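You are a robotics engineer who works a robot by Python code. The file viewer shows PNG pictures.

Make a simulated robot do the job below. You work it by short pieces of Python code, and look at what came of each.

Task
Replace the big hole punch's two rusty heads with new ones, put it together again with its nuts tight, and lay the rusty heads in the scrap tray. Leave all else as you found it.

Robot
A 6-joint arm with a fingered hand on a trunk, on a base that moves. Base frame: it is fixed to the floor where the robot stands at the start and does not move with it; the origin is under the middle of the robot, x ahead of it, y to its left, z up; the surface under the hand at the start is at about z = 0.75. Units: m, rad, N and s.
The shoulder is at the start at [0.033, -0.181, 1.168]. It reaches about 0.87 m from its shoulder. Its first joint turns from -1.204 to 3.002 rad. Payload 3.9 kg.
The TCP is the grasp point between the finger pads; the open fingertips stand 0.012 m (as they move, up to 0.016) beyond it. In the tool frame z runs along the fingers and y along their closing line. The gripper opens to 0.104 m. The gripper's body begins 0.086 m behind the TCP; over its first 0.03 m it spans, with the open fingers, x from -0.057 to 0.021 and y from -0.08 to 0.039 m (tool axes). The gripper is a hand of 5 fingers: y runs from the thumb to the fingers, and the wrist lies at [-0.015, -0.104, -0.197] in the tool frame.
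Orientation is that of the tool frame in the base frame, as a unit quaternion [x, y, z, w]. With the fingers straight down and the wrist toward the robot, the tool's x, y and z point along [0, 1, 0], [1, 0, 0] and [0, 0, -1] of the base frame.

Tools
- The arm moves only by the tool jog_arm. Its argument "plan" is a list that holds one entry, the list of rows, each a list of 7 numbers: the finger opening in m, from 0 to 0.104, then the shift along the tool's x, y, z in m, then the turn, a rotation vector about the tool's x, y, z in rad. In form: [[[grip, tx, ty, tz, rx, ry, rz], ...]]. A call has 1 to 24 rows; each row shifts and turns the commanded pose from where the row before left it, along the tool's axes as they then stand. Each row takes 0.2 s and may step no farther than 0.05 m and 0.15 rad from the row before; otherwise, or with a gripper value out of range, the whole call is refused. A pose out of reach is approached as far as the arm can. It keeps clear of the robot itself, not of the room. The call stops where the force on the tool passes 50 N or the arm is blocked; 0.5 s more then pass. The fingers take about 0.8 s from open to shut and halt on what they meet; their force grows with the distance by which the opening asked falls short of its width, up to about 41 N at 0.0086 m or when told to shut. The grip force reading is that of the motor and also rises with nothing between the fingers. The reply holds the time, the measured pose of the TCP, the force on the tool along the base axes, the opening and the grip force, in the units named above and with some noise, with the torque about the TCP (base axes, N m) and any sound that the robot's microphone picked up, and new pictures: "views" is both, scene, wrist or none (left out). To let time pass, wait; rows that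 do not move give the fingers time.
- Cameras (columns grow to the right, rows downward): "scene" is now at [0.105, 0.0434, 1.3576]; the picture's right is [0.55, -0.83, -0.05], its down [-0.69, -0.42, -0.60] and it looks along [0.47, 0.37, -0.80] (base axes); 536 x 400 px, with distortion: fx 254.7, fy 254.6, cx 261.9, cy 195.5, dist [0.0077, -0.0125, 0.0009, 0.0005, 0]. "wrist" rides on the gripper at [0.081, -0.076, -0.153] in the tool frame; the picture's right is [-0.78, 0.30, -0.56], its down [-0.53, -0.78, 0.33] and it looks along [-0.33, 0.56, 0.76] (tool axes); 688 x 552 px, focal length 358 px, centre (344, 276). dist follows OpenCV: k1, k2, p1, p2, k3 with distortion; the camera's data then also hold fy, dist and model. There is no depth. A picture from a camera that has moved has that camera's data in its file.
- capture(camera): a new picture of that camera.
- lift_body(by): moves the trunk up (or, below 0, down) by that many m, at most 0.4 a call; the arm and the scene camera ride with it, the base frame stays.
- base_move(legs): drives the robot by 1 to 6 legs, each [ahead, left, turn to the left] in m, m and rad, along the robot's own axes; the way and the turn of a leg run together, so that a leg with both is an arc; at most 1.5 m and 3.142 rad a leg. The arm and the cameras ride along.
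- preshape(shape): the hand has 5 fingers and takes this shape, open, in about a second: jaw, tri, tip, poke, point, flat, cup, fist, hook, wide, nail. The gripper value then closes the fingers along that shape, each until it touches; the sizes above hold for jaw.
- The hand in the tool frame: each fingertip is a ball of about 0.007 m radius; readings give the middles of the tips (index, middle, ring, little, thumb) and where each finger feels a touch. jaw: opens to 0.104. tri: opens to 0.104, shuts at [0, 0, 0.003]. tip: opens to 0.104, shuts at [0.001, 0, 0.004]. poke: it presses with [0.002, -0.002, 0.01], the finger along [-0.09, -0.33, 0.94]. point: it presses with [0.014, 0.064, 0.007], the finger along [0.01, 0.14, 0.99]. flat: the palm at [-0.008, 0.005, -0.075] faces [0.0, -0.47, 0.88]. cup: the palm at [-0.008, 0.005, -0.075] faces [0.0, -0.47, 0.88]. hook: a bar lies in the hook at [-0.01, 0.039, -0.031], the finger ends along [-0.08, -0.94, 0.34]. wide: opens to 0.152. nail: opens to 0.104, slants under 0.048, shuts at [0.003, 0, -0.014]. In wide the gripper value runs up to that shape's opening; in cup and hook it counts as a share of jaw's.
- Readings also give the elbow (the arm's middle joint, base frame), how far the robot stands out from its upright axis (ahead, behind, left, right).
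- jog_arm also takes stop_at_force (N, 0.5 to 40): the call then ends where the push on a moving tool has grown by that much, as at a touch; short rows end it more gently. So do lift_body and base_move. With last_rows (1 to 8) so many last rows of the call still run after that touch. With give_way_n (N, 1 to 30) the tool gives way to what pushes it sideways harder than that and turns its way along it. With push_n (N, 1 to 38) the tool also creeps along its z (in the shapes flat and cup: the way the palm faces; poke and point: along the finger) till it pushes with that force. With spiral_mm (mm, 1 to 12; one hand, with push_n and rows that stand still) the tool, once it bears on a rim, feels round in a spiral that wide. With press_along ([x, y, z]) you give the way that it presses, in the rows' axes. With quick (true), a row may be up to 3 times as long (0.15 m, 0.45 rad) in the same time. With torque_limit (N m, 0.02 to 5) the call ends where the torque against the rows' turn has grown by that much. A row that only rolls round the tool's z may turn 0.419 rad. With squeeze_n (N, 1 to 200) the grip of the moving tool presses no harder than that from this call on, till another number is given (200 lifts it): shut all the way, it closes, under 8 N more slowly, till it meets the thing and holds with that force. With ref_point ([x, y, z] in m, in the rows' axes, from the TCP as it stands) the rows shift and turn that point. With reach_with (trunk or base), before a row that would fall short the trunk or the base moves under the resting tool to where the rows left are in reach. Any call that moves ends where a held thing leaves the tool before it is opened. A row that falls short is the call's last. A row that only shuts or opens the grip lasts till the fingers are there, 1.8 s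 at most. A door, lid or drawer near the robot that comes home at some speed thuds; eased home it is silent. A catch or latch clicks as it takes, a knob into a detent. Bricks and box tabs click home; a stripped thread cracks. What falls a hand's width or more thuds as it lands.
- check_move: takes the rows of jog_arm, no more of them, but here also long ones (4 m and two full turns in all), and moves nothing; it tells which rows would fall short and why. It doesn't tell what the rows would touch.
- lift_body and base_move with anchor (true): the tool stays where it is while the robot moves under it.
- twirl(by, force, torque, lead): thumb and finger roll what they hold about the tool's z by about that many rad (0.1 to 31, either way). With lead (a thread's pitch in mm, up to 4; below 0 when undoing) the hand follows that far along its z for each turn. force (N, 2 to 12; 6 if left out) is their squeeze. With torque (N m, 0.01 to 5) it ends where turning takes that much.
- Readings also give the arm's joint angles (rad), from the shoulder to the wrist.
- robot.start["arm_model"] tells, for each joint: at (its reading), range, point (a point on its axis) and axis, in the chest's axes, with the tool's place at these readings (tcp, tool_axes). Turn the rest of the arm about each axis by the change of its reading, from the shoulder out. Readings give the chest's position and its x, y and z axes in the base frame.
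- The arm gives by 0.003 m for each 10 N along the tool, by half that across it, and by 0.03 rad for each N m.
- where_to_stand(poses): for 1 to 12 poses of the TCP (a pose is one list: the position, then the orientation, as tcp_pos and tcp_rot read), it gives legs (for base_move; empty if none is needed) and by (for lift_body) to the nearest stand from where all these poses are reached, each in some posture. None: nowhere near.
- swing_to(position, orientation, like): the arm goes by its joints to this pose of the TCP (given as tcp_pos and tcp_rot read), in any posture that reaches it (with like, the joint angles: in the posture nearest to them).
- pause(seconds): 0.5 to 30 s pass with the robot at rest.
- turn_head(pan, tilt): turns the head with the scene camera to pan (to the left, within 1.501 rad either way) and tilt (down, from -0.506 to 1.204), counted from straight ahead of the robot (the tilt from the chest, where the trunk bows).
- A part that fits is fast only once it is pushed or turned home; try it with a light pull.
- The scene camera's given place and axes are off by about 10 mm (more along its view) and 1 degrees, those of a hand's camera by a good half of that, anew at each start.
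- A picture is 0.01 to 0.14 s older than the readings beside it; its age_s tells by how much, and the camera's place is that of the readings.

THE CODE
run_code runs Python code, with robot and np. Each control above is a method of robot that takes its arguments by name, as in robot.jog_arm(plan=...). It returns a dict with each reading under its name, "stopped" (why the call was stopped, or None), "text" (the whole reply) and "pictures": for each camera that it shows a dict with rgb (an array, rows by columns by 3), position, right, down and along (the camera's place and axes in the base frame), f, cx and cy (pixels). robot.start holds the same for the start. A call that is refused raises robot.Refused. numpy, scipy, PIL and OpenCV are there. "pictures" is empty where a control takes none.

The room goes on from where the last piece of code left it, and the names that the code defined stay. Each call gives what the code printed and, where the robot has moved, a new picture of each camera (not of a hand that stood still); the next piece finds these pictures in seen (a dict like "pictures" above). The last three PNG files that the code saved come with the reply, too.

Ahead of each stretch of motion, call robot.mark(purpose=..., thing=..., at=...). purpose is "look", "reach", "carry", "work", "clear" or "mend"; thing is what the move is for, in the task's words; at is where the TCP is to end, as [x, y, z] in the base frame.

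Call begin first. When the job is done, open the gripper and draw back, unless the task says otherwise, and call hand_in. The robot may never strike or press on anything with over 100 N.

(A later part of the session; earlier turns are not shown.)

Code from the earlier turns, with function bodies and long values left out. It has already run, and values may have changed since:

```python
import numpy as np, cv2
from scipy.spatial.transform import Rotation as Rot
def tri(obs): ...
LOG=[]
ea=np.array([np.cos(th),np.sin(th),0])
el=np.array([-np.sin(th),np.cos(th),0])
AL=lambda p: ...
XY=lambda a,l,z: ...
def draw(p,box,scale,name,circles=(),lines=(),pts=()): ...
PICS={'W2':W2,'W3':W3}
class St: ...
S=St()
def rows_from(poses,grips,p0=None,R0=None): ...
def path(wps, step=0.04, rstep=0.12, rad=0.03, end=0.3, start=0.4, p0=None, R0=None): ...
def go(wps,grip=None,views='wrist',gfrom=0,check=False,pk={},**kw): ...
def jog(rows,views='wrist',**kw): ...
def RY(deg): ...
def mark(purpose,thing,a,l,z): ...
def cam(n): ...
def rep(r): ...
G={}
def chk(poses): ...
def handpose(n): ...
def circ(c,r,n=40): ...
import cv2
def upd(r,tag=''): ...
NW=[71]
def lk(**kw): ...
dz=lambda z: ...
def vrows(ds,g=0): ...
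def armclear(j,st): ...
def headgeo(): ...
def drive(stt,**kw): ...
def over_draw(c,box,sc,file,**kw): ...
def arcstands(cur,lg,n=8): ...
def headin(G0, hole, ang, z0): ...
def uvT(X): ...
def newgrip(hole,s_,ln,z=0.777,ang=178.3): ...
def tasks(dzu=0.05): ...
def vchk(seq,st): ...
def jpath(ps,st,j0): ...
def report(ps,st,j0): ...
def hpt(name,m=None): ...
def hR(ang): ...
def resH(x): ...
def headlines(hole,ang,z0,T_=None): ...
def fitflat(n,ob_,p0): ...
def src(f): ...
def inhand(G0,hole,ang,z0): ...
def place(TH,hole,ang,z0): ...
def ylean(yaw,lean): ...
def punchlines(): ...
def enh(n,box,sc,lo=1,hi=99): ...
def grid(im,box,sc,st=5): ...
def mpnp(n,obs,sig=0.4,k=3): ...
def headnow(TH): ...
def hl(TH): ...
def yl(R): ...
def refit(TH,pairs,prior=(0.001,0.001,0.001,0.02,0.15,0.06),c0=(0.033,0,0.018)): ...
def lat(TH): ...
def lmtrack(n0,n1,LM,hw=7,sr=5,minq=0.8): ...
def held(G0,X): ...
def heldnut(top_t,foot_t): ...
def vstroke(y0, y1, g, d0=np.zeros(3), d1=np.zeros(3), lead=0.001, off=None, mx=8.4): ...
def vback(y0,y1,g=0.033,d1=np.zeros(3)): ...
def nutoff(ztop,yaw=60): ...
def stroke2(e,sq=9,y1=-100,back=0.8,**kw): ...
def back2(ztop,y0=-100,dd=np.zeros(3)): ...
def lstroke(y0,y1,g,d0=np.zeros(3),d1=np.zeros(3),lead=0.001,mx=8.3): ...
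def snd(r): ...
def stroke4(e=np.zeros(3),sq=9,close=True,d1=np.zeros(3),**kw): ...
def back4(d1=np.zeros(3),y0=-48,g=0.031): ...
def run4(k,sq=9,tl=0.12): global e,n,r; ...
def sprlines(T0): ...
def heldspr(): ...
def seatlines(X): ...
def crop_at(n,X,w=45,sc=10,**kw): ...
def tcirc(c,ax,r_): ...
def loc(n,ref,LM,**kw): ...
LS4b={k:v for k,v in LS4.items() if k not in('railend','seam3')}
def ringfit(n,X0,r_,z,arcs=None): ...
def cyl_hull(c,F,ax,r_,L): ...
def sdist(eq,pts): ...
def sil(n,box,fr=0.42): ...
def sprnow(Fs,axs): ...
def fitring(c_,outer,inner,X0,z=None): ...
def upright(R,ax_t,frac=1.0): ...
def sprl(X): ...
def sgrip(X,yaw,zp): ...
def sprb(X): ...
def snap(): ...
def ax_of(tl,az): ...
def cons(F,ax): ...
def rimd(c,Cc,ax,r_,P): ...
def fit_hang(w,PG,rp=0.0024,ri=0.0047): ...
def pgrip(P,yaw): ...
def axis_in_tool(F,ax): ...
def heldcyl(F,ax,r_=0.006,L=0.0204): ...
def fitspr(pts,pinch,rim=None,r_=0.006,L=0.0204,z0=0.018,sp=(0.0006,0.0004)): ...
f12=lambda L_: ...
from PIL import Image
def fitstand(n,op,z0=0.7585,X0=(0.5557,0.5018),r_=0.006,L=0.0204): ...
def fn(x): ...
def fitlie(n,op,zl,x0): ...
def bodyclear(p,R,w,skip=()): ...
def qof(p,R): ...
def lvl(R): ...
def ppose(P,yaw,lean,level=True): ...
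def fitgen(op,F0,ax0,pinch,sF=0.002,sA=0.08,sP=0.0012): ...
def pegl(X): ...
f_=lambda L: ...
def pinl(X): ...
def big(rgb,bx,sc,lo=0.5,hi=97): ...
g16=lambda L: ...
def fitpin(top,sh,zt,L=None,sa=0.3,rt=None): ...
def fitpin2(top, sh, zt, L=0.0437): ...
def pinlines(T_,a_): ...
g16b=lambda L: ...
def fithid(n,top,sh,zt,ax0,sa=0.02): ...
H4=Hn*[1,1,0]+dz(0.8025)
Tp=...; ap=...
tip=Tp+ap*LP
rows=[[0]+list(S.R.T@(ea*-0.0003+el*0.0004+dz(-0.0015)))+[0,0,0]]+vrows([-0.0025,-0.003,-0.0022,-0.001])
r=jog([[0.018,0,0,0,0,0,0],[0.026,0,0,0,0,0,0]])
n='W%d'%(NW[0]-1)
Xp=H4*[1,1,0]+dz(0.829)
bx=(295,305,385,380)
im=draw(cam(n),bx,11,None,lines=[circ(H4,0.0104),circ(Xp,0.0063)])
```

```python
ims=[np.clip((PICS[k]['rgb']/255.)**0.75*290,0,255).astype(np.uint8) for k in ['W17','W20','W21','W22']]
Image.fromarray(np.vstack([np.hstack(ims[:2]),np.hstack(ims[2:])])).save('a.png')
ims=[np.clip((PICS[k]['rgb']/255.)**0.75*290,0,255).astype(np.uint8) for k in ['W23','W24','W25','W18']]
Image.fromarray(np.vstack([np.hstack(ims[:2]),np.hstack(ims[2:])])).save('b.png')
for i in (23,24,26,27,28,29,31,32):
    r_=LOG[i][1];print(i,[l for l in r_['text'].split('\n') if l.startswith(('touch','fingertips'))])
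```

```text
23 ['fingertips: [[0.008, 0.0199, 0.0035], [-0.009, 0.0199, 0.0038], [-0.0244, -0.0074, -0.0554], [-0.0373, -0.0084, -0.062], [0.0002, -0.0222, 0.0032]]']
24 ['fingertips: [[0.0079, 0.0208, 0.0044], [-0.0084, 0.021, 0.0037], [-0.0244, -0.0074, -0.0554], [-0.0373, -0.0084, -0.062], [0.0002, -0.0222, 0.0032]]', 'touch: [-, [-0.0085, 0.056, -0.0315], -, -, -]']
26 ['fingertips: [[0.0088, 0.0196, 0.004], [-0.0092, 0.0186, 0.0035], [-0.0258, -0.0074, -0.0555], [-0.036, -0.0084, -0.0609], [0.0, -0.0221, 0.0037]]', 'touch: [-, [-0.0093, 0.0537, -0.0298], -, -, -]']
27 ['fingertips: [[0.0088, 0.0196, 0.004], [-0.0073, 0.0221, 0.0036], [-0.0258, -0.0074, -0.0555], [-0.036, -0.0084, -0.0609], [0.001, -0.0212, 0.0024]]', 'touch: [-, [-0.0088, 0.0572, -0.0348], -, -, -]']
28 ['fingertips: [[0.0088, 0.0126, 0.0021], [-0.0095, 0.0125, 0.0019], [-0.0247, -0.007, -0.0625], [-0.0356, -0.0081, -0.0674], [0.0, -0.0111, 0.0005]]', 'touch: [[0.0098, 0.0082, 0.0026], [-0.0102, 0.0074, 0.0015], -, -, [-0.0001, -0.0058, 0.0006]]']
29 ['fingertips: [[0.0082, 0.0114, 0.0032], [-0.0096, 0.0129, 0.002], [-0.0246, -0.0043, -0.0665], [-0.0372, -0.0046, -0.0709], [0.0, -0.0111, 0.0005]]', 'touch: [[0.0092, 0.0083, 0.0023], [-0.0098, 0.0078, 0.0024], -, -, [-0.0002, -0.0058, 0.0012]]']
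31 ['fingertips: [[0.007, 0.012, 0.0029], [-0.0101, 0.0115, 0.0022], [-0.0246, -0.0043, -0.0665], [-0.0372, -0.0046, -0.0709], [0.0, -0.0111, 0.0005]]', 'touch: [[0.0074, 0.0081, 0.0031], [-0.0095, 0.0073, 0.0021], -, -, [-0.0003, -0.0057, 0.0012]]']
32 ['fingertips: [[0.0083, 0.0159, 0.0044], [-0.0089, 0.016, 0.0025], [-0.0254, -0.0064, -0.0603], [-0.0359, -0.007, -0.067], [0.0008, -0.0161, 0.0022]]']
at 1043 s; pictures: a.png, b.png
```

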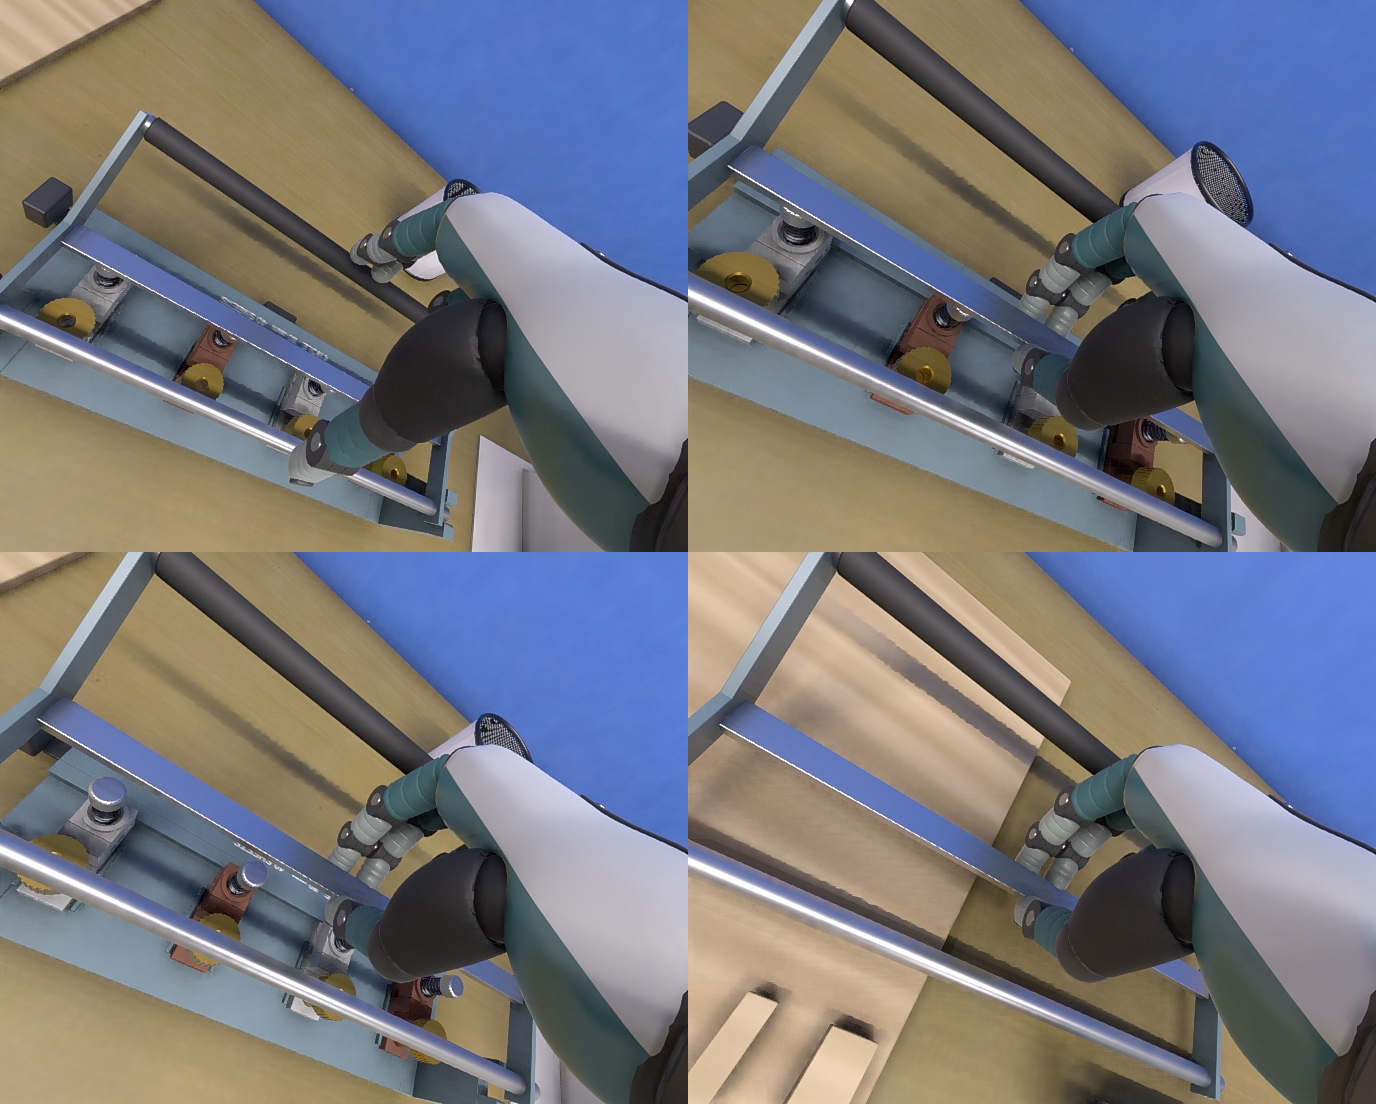

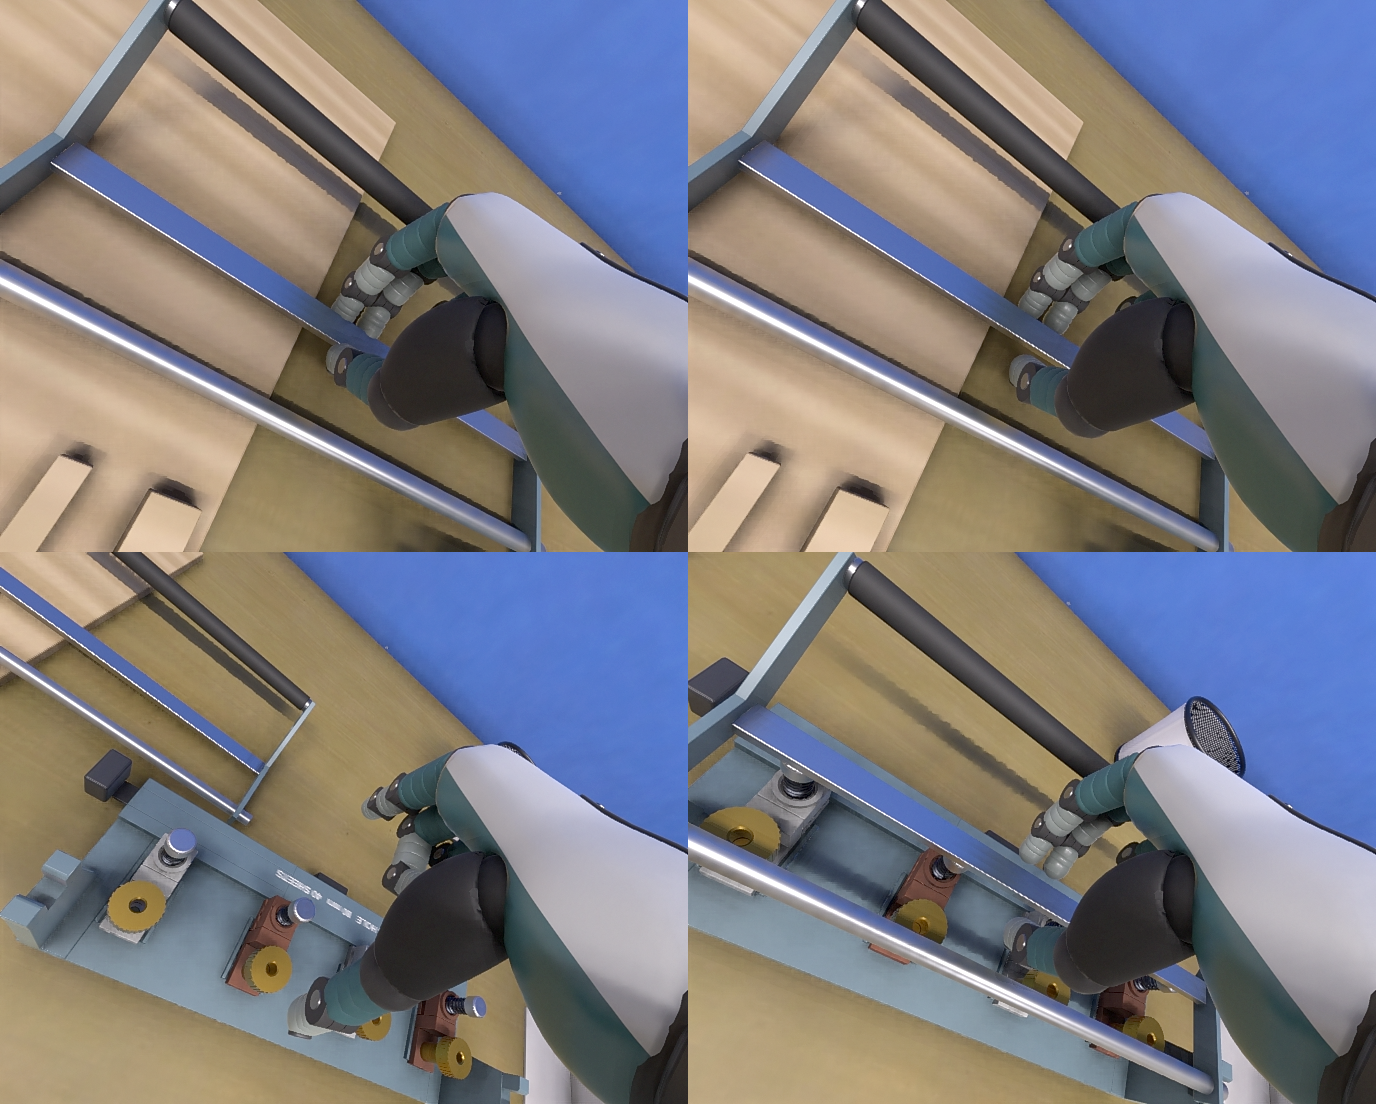

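```python
p24,R24=handpose('W24');print(AL(p24))
hp=(p24+dz(0.075),R24)
wps=[(S.p+dz(0.04),S.R),(XY(0.625,0.08,0.88),RY(-22)),hp]
pk=dict(step=0.04,rstep=0.14,rad=0.025,start=0.3,end=0.3)
ps=path(wps,**pk);print(len(ps),[AL(p_) for p_,_ in ps[:4]],min(bodyclear(p_,R_,0.027,skip=('lever',))[0] for p_,R_ in ps[1:]));print(chk(ps)['text'][:40])
mark('reach','lever',0.7056,0.3011,0.7615)
r=go(wps,pk=pk,views=None)
r=upd(robot.preshape(shape='tri'));S.grip=0.104;rep(r)
n=snap();print(n,AL(handpose(n)[0]))
```

```text
[0.7056 0.3011 0.7619]
13 [array([ 0.5833, -0.0584,  0.8407]), array([ 0.5847, -0.054 ,  0.8633]), array([ 0.5932, -0.0255,  0.8715]), array([0.6047, 0.0124, 0.8745])] (33.0, 'pin3', 'T')
every row is in reach
fingertips at the 
t 1045.7 stop None | al [0.7041 0.3009 0.8358] d [-0.8  2.4 -0.5] yaw 0.3 tilt [0.003 0.033] F [-0.4 -0.5  0. ] T [-0.03 -0.02 -0.01] w 0.0254 gf 0.0 q [0.747, 0.155, 0.0, 1.063, 0.063, -1.124, 0.145]
t 1046.6 stop None | al [0.705  0.3017 0.8364] d [-0.4 -0.1 -1.1] yaw 0.3 tilt [0.004 0.036] F [ 0.3 -1.   0.7] T [-0.01  0.    0.02] w 0.0951 gf 0.0 q [0.749, 0.154, 0.0, 1.061, 0.063, -1.122, 0.147]
W288 [0.7045 0.3021 0.8357]
at 1047 s; pictures: scene, wrist
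```

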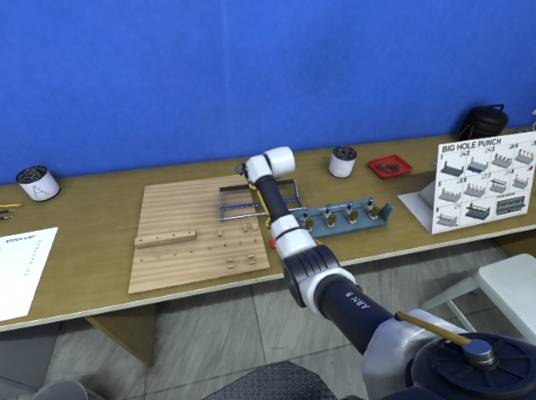

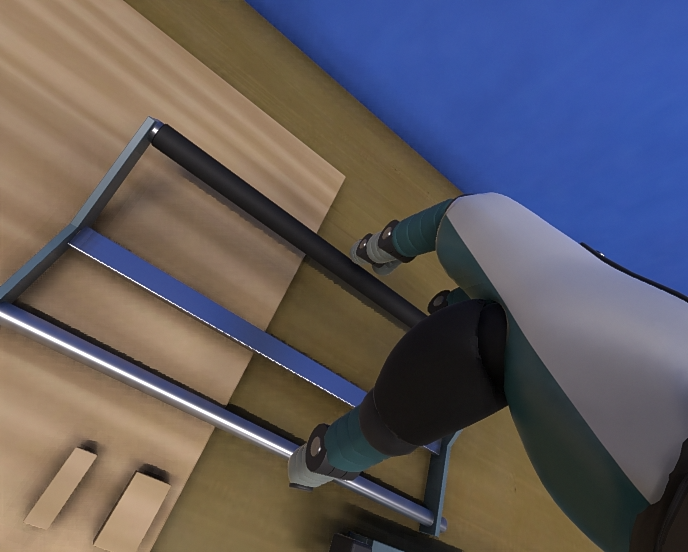

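```python
def tile(items,w=14,sc=11,cols=4):
    ims=[]
    for n,(u,v) in items:
        u=int(np.clip(u,w,688-w));v=int(np.clip(v,w,552-w));bx=(u-w,v-w,u+w,v+w)
        a_=np.array(grid(big(PICS[n]['rgb'],bx,sc,0.5,99),bx,sc)).copy();cv2.putText(a_,n,(4,2*w*sc-8),0,0.6,(0,255,0),2);ims.append(a_)
    while len(ims)%cols: ims.append(ims[0]*0)
    return Image.fromarray(np.vstack([np.hstack(ims[i:i+cols]) for i in range(0,len(ims),cols)]))
tile([('W17',(62,240)),('W17',(147,117)),('W17',(438,440)),('W17',(438,515)),
      ('W20',(40,166)),('W20',(160,10)),('W20',(520,450)),('W20',(530,540)),
      ('W24',(52,162)),('W24',(172,10)),('W24',(523,458)),('W24',(530,540)),
      ('W288',(69,244)),('W288',(155,123)),('W288',(438,452)),('W288',(435,525))],w=16,sc=10).save('a.png')
```

```text
at 1047 s; pictures: a.png
```

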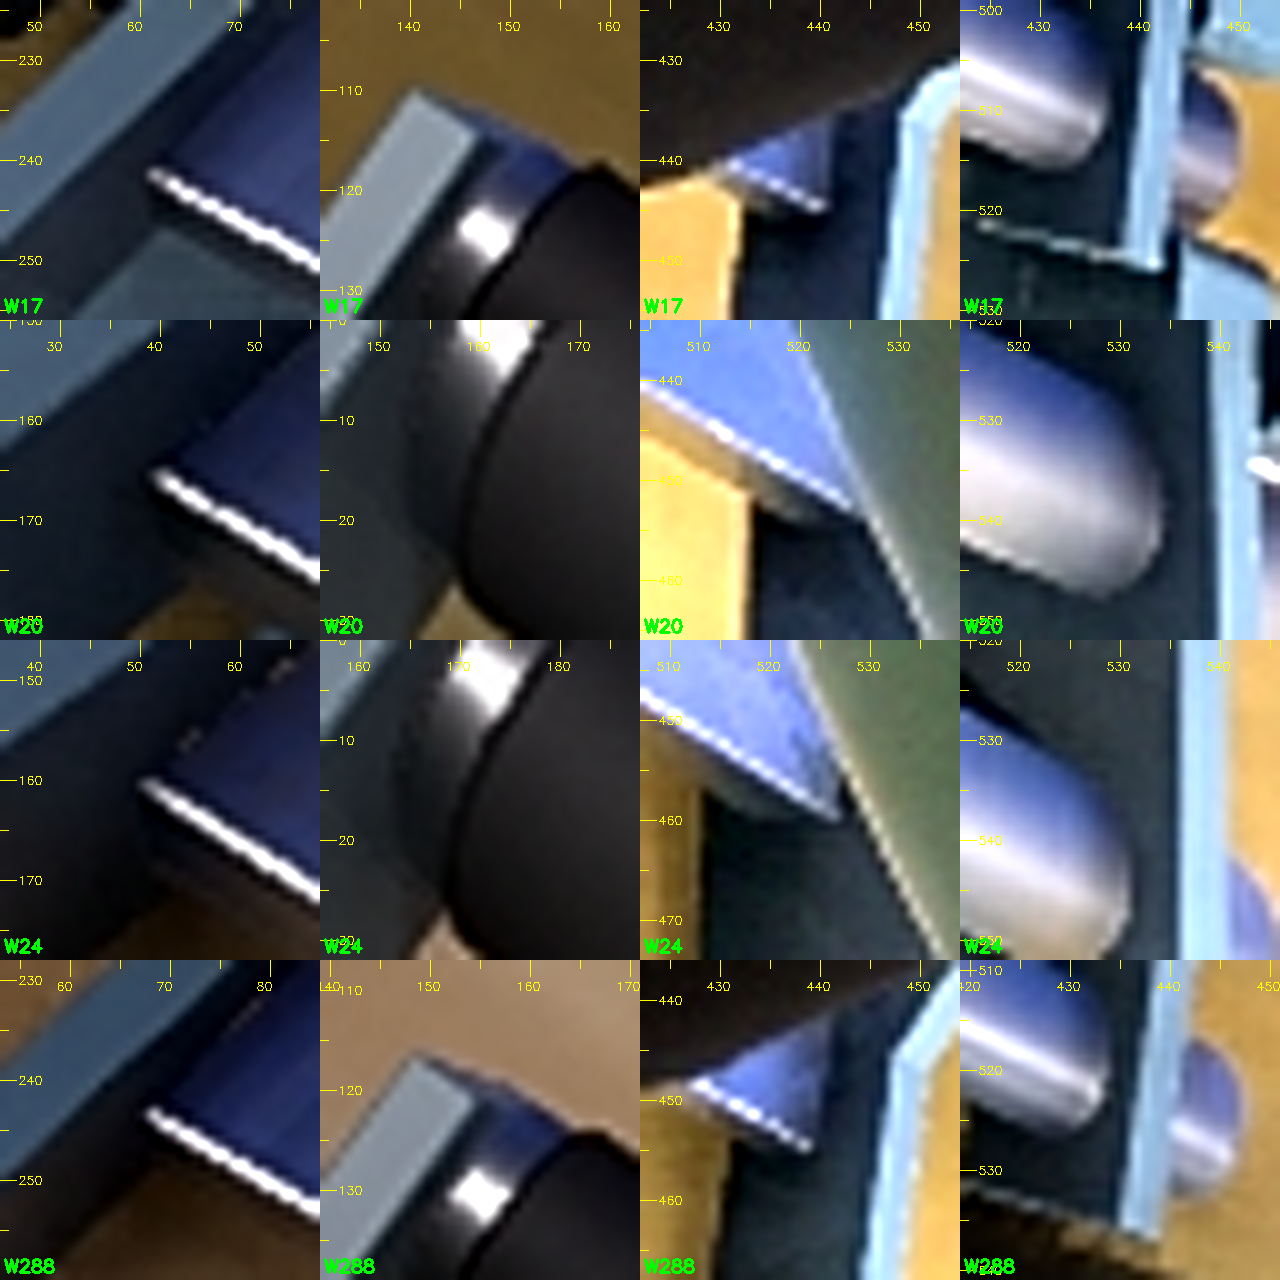

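```python
def T2p(*obs):
    X,res=tri([(cam(n),*uv) for n,uv in obs]);print(AL(X),[x.tolist() for x in res]);return X
Ls=T2p(('W17',(60.7,241.1)),('W20',(39.2,165.2)))
Rs=T2p(('W17',(440.5,444.9)),('W20',(527.3,454.6)))
As=T2p(('W17',(437.0,510.5)),('W20',(534.2,540.0)))
Lk=T2p(('W288',(67.5,242.9)),('W24',(50.0,160.2)))
Rk=T2p(('W288',(439.5,454.8)),('W24',(526.8,460.0)))
Ak=T2p(('W288',(433.8,520.0)),('W24',(531.0,545.5)))
print(np.linalg.norm(Ls-Rs),np.linalg.norm(Lk-Rk))
for n,L_,R_ in (('W20',Ls,Rs),('W24',Lk,Rk)):
    p_,Rr=handpose(n);print(n,(Rr.T@(L_-p_)*1000).round(1),(Rr.T@(R_-p_)*1000).round(1))
```

```text
[0.5751 0.2005 0.8407] [[-0.5, 0.1], [0.8, -0.1]]
[ 0.5774 -0.0848  0.8342] [[-0.0, -0.2], [0.0, 0.3]]
[ 0.5331 -0.0862  0.8377] [[0.1, -0.6], [-0.0, 0.7]]
[0.7045 0.4449 0.7666] [[0.2, -0.0], [-0.3, 0.0]]
[0.6965 0.1594 0.7605] [[-0.0, -0.0], [0.0, 0.0]]
[0.653  0.1598 0.7641] [[0.0, -0.1], [0.0, 0.1]]
0.28532466146244967 0.28560986826469
W20 [140.8  -8.2  -7.4] [-144.5   -6.    -2.8]
W24 [143.8  -0.3   1.1] [-141.6   -9.9   -4.4]
at 1047 s; pictures: none, as the robot has not moved
```

```python
a1=np.array(grid(big(PICS['W251']['rgb'],(20,45,140,135),6,0.5,99),(20,45,140,135),6))
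a2=np.array(grid(big(PICS['W245']['rgb'],(140,75,260,165),6,0.5,99),(140,75,260,165),6))
a3=np.array(grid(big(PICS['W271']['rgb'],(115,155,235,245),6,0.5,99),(115,155,235,245),6))
a4=np.array(grid(big(PICS['W25']['rgb'],(0,290,120,380),6,0.5,99),(0,290,120,380),6))
Image.fromarray(np.vstack([np.hstack([a1,a2]),np.hstack([a3,a4])])).save('a.png')
```

```text
at 1047 s; pictures: a.png
```

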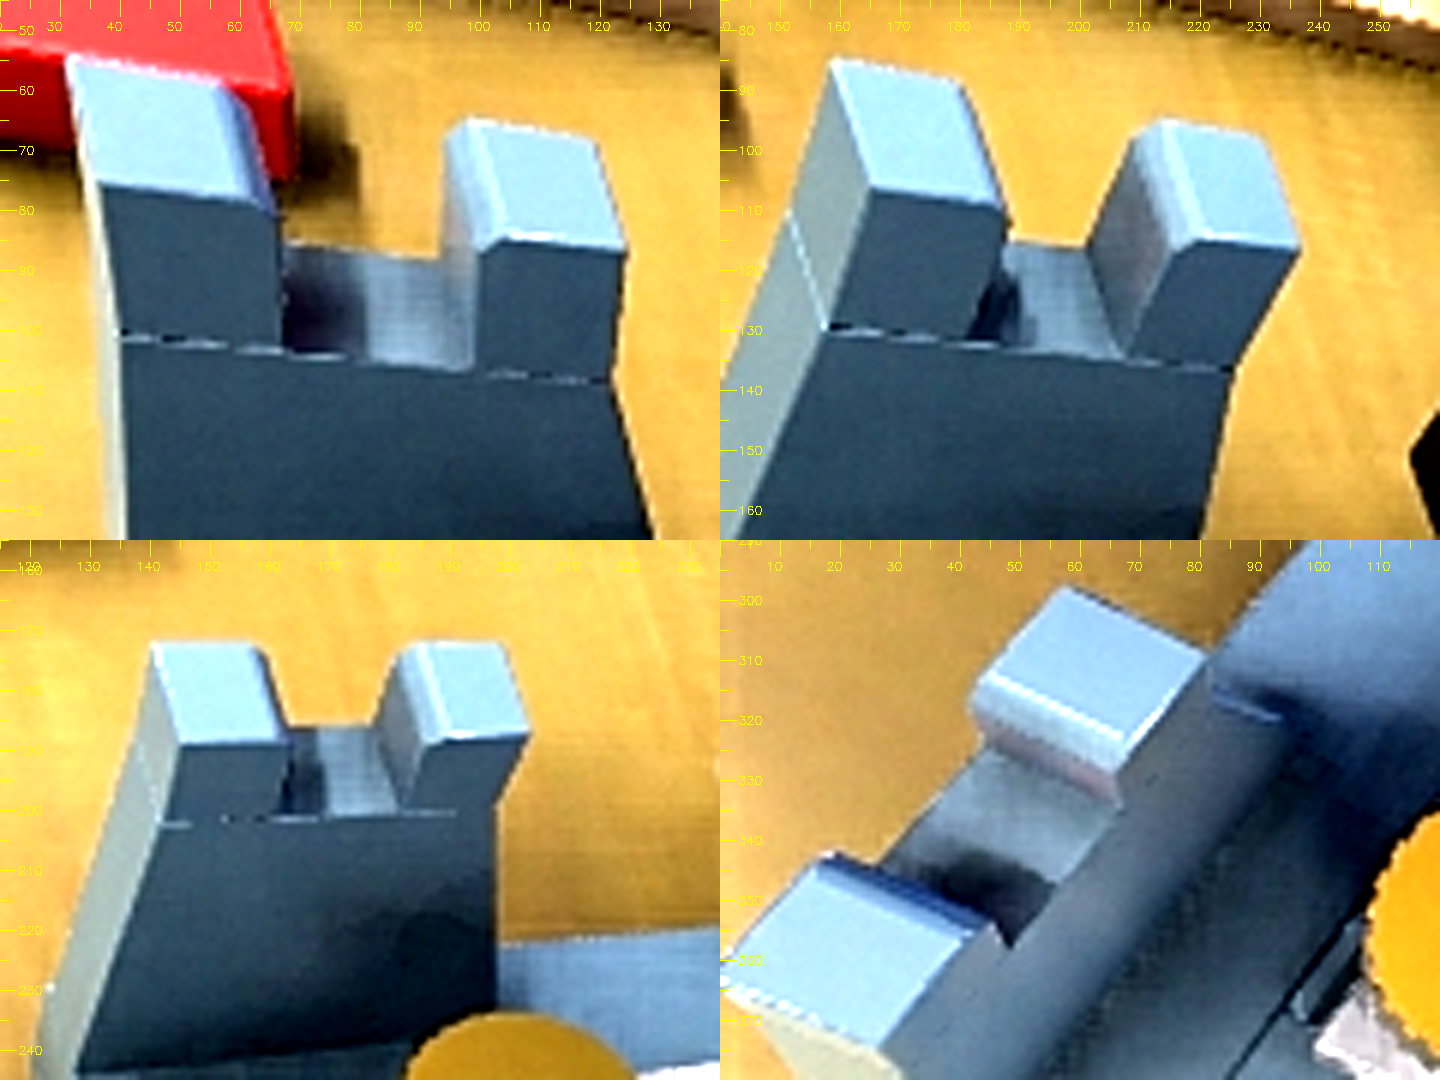

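```python
S.p,S.R=handpose('W288')
Rg=Rot.from_rotvec([0,0,np.radians(-1.7)]).as_matrix()@R24
pg_=XY(0.7054,0.3015,0.7615)
ps=path([(pg_+dz(0.045),Rg),(pg_+dz(0.018),Rg)],step=0.013,rad=0.01,start=0.35,end=0.5);print([AL(p_) for p_,_ in ps])
r=jog(rows_from(ps,[0.021]*len(ps)))
_=lk();n='W%d'%(NW[0]-1);print(n,r['fingertips'])
over_draw(cam(n),(0,0,688,552),1.5,'a.png',lines=[[Lk,Rk],circ(Lk,0.001),circ(Rk,0.001),circ(Ak,0.001)])
print('bar in tool',(S.R.T@(Lk-S.p)*1000).round(1),(S.R.T@(Rk-S.p)*1000).round(1))
```

```text
[array([0.7046, 0.302 , 0.8314]), array([0.7049, 0.3018, 0.8228]), array([0.7053, 0.3016, 0.8104]), array([0.7054, 0.3015, 0.798 ]), array([0.7054, 0.3015, 0.7857]), array([0.7054, 0.3015, 0.7795])]
t 1048.4 stop None | al [0.7049 0.2997 0.7796] d [0.9 0.6 0.7] yaw -1.1 tilt [-0.009  0.041] F [-0.  -1.   0.6] T [-0.   -0.01 -0.03] w 0.0238 gf 3.2 q [0.757, 0.143, 0.0, 0.864, 0.047, -0.948, 0.169]
  look W289 2 pts; perr [0. 0. 0.] [0. 0. 0.] hand [0.7053 0.3    0.7798] tilt [-0.0084  0.0433] yaw -1.15
W289 [[0.0091, 0.0174, 0.0047], [-0.0096, 0.018, 0.0036], [-0.0242, -0.0073, -0.0564], [-0.0358, -0.0083, -0.063], [-0.0003, -0.0193, 0.0035]]
bar in tool [144.1  -3.6  19.5] [-141.5   -5.9   13.2]
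at 1048 s; pictures: scene, wrist, a.png
```

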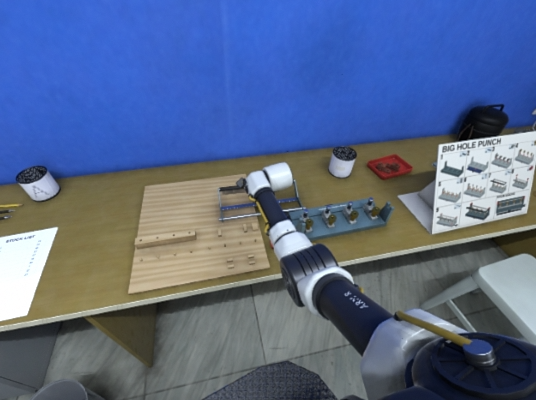

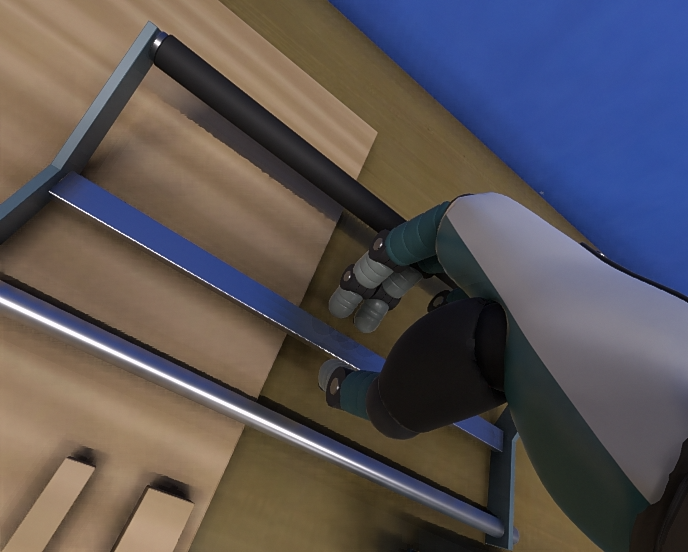

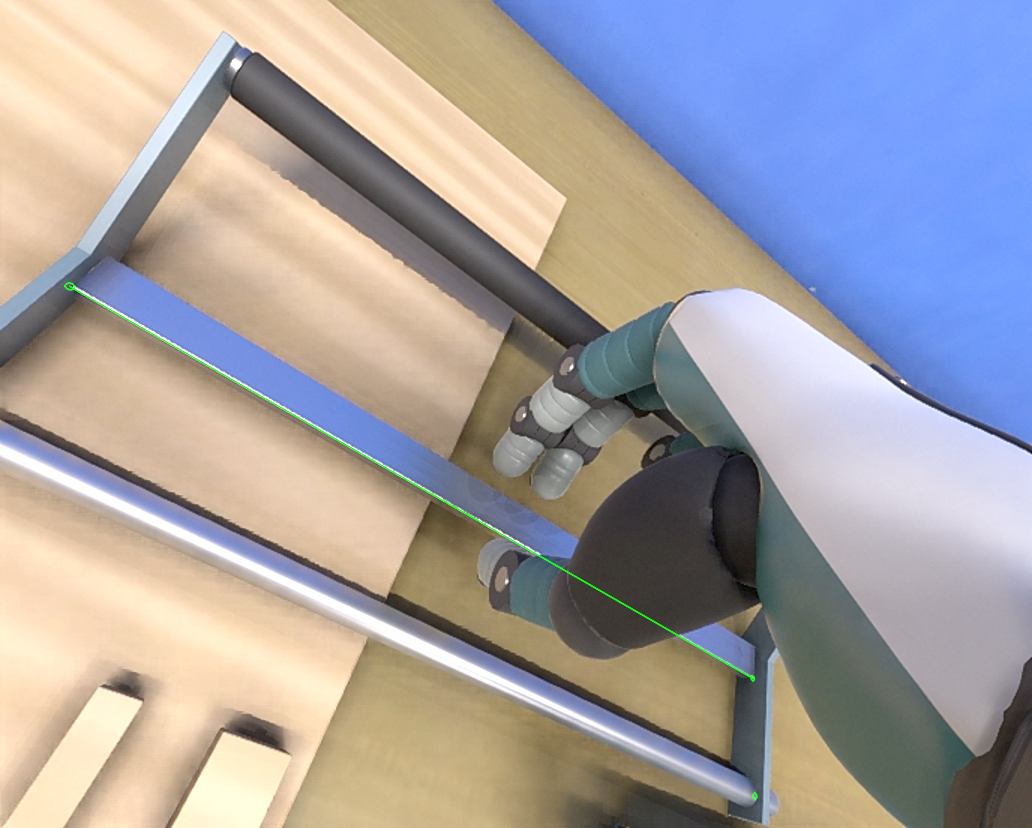

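```python
eh=ea*0.0006+el*0.0014
ps=[(S.p+eh*k+dz(-z_),S.R) for k,z_ in ((0.7,0.004),(1,0.009),(1,0.0135),(1,0.017),(1,0.0183))]
r=jog(rows_from(ps,[0.021]*len(ps)),stop_at_force=4)
_=lk();n='W%d'%(NW[0]-1);print(n,r['fingertips'])
if r['stopped'] is None and S.p[2]<0.7628:
    r=jog([[0,0,0,0,0,0,0]],squeeze_n=28)
    _=lk();n='W%d'%(NW[0]-1);print(n,r['fingertips'])
ims=[np.clip((PICS[k]['rgb']/255.)**0.75*290,0,255).astype(np.uint8) for k in ['W23',n]]
Image.fromarray(np.hstack(ims)).save('a.png')
```

```text
t 1049.7 stop None | al [0.7056 0.3025 0.7616] d [ 0.4 -0.   0.4] yaw -1.2 tilt [-0.007  0.042] F [-0.8 -0.9  2. ] T [-0.01  0.   -0.01] w 0.0211 gf 0.1 q [0.773, 0.134, 0.0, 0.775, 0.038, -0.873, 0.171]
   > touch: [-, [-0.013, 0.0147, 0.0122], -, -, -]
  look W290 2 pts; perr [0. 0. 0.] [0. 0. 0.] hand [0.706  0.3026 0.7617] tilt [-0.0064  0.0419] yaw -1.19
W290 [[0.0091, 0.0183, 0.0038], [-0.0097, 0.0175, 0.0048], [-0.0248, -0.0068, -0.0555], [-0.0359, -0.0077, -0.0618], [0.0006, -0.0181, 0.0033]]
t 1050.6 stop None | al [0.7059 0.3027 0.7623] d [-0.   0.4 -0.3] yaw -1.1 tilt [-0.006  0.042] F [ 0.8 -0.1  2.5] T [-0.03 -0.03  0.01] w 0.0102 gf 28.0 q [0.773, 0.134, 0.0, 0.777, 0.038, -0.874, 0.171]
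   > mean force: [1.27, -0.36, 2.66]
   > touch: [[0.0079, 0.0103, 0.0058], [-0.0102, 0.0083, 0.0052], -, -, [-0.0002, -0.0053, 0.0028]]
  look W291 2 pts; perr [0. 0. 0.] [0. 0. 0.] hand [0.7061 0.303  0.762 ] tilt [-0.0059  0.0431] yaw -1.18
W291 [[0.0084, 0.0127, 0.0044], [-0.009, 0.0131, 0.0044], [-0.0251, -0.0075, -0.0563], [-0.0367, -0.0084, -0.0631], [0.001, -0.011, 0.0031]]
at 1051 s; pictures: scene, wrist, a.png
```

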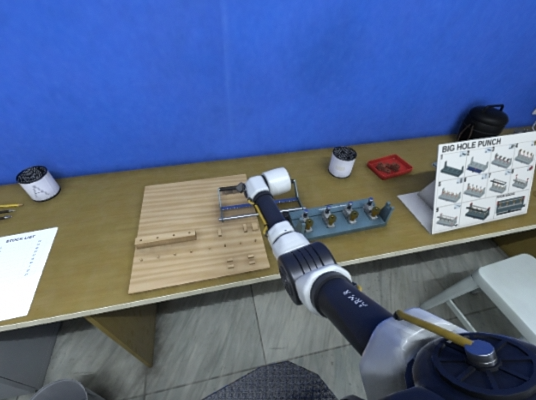

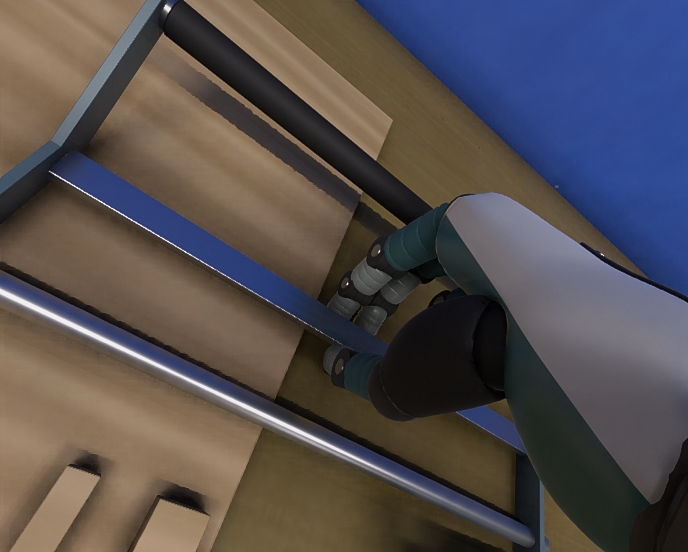

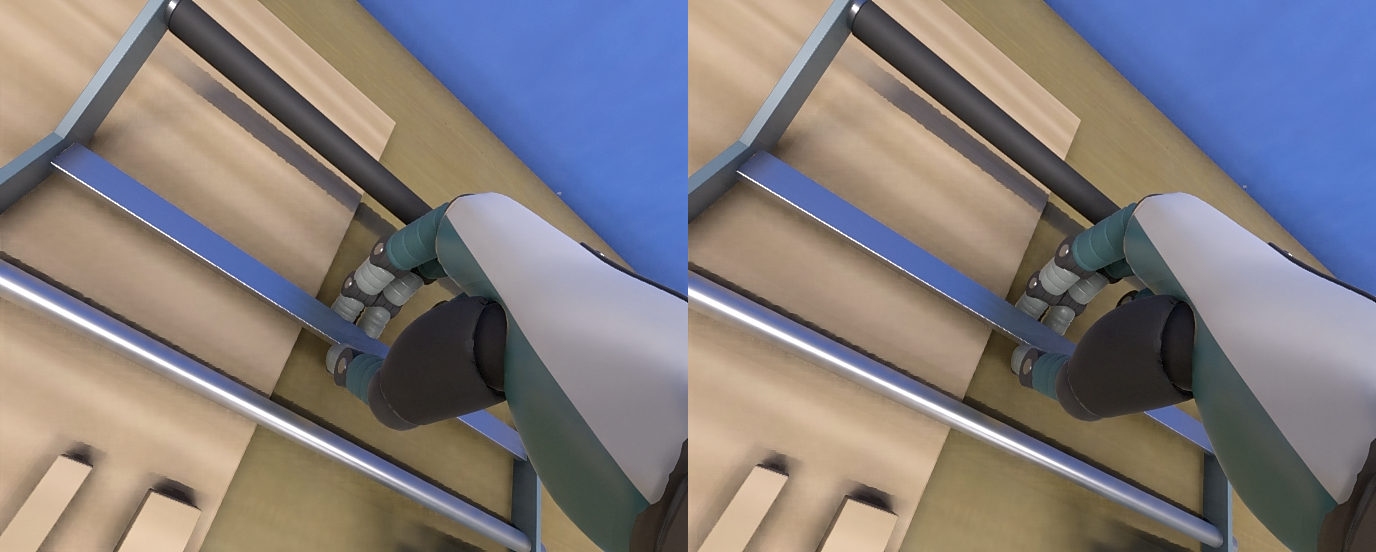

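```python
mark('carry','lever',0.5843,0.060,0.8324)
r=jog(vrows([0.002,0.004,0.007,0.009,0.007,0.003]))
_=lk();n='W%d'%(NW[0]-1);print(n,r['fingertips'])
ims=[np.clip((PICS[k]['rgb']/255.)**0.75*290,0,255).astype(np.uint8) for k in ['W21',n]]
Image.fromarray(np.hstack(ims)).save('a.png')
```

```text
t 1052.2 stop None | al [0.705  0.302  0.7936] d [0.9 1.  0.5] yaw -1.2 tilt [-0.007  0.044] F [-0.3  0.1 -5.5] T [-0.   -0.01 -0.01] w 0.0078 gf 28.2 q [0.75, 0.141, 0.0, 0.923, 0.045, -0.997, 0.175]
   > touch: [[0.0102, 0.0068, 0.0034], [-0.01, 0.0078, 0.0033], -, -, [0.0, -0.0053, 0.0029]]
auto W292 nothing
  look W292 0 pts; perr [0. 0. 0.] [0. 0. 0.] hand [0.7054 0.3025 0.7935] tilt [-0.0059  0.0446] yaw -1.17
W292 [[0.0113, 0.0111, 0.0035], [-0.0104, 0.0129, 0.0037], [-0.0254, -0.0042, -0.0655], [-0.0369, -0.0062, -0.0713], [-0.0002, -0.0109, 0.0017]]
at 1052 s; pictures: scene, wrist, a.png
```

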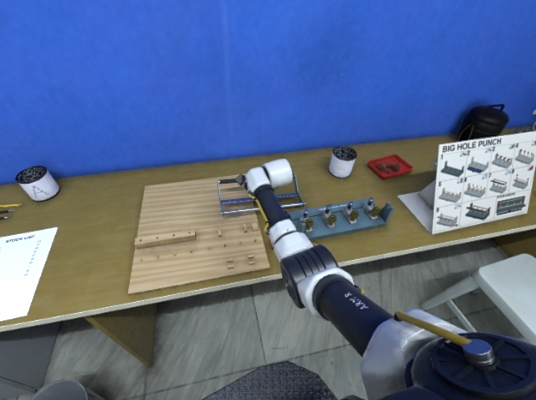

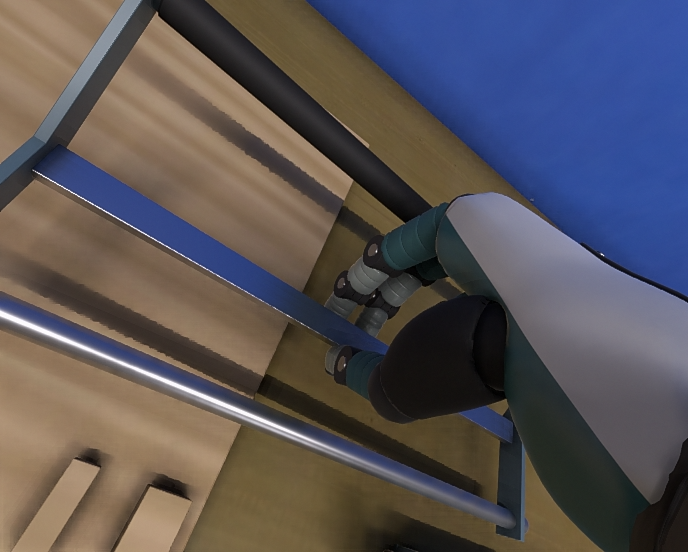

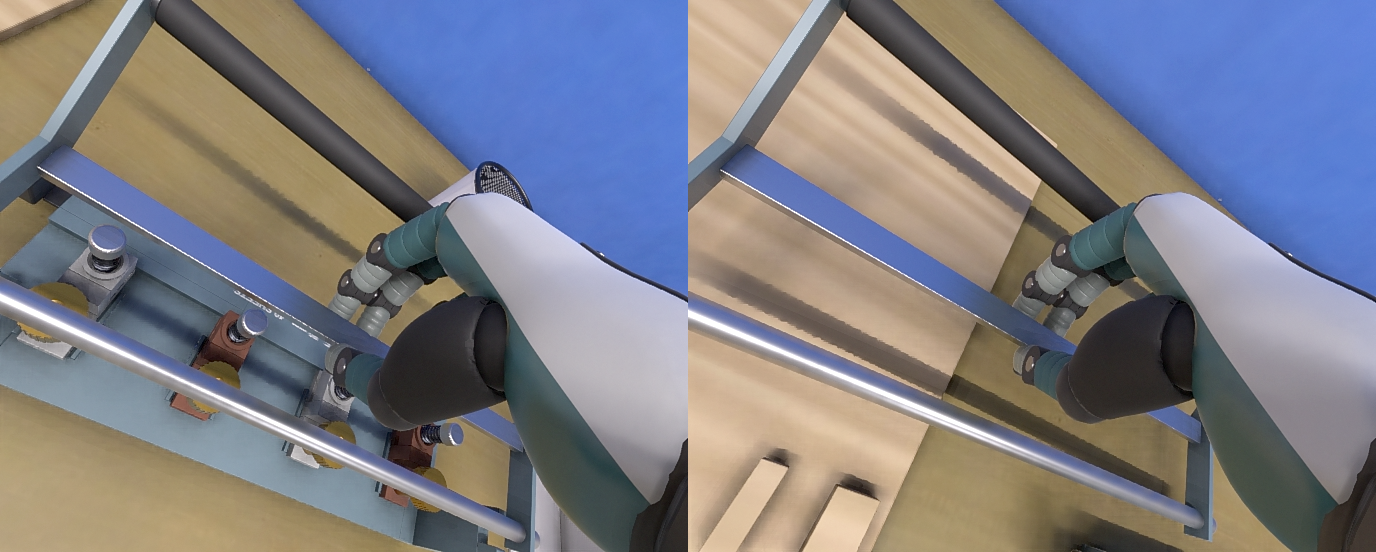

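```python
tile([('W292',(35,171)),('W292',(38,137)),('W292',(512,443)),('W292',(520,535)),
      ('W21',(40,167)),('W21',(44,137)),('W21',(520,450)),('W21',(530,540)),
      ('W17',(62,240)),('W17',(66,222)),('W20',(45,137)),('W24',(55,133)),
      ('W289',(50,191)),('W289',(55,166)),('W289',(502,452)),('W289',(510,542))],w=16,sc=10).save('a.png')
tile([('W288',(72,225)),('W289',(153,25)),('W292',(60,146)),('W21',(64,147)),('W20',(64,146)),('W17',(80,226)),('W288',(88,228)),('W289',(72,173)),('W24',(75,143)),('W292',(512,520)),('W289',(500,527)),('W18',(48,175))],w=16,sc=10).save('b.png')
```

```text
at 1052 s; pictures: a.png, b.png
```

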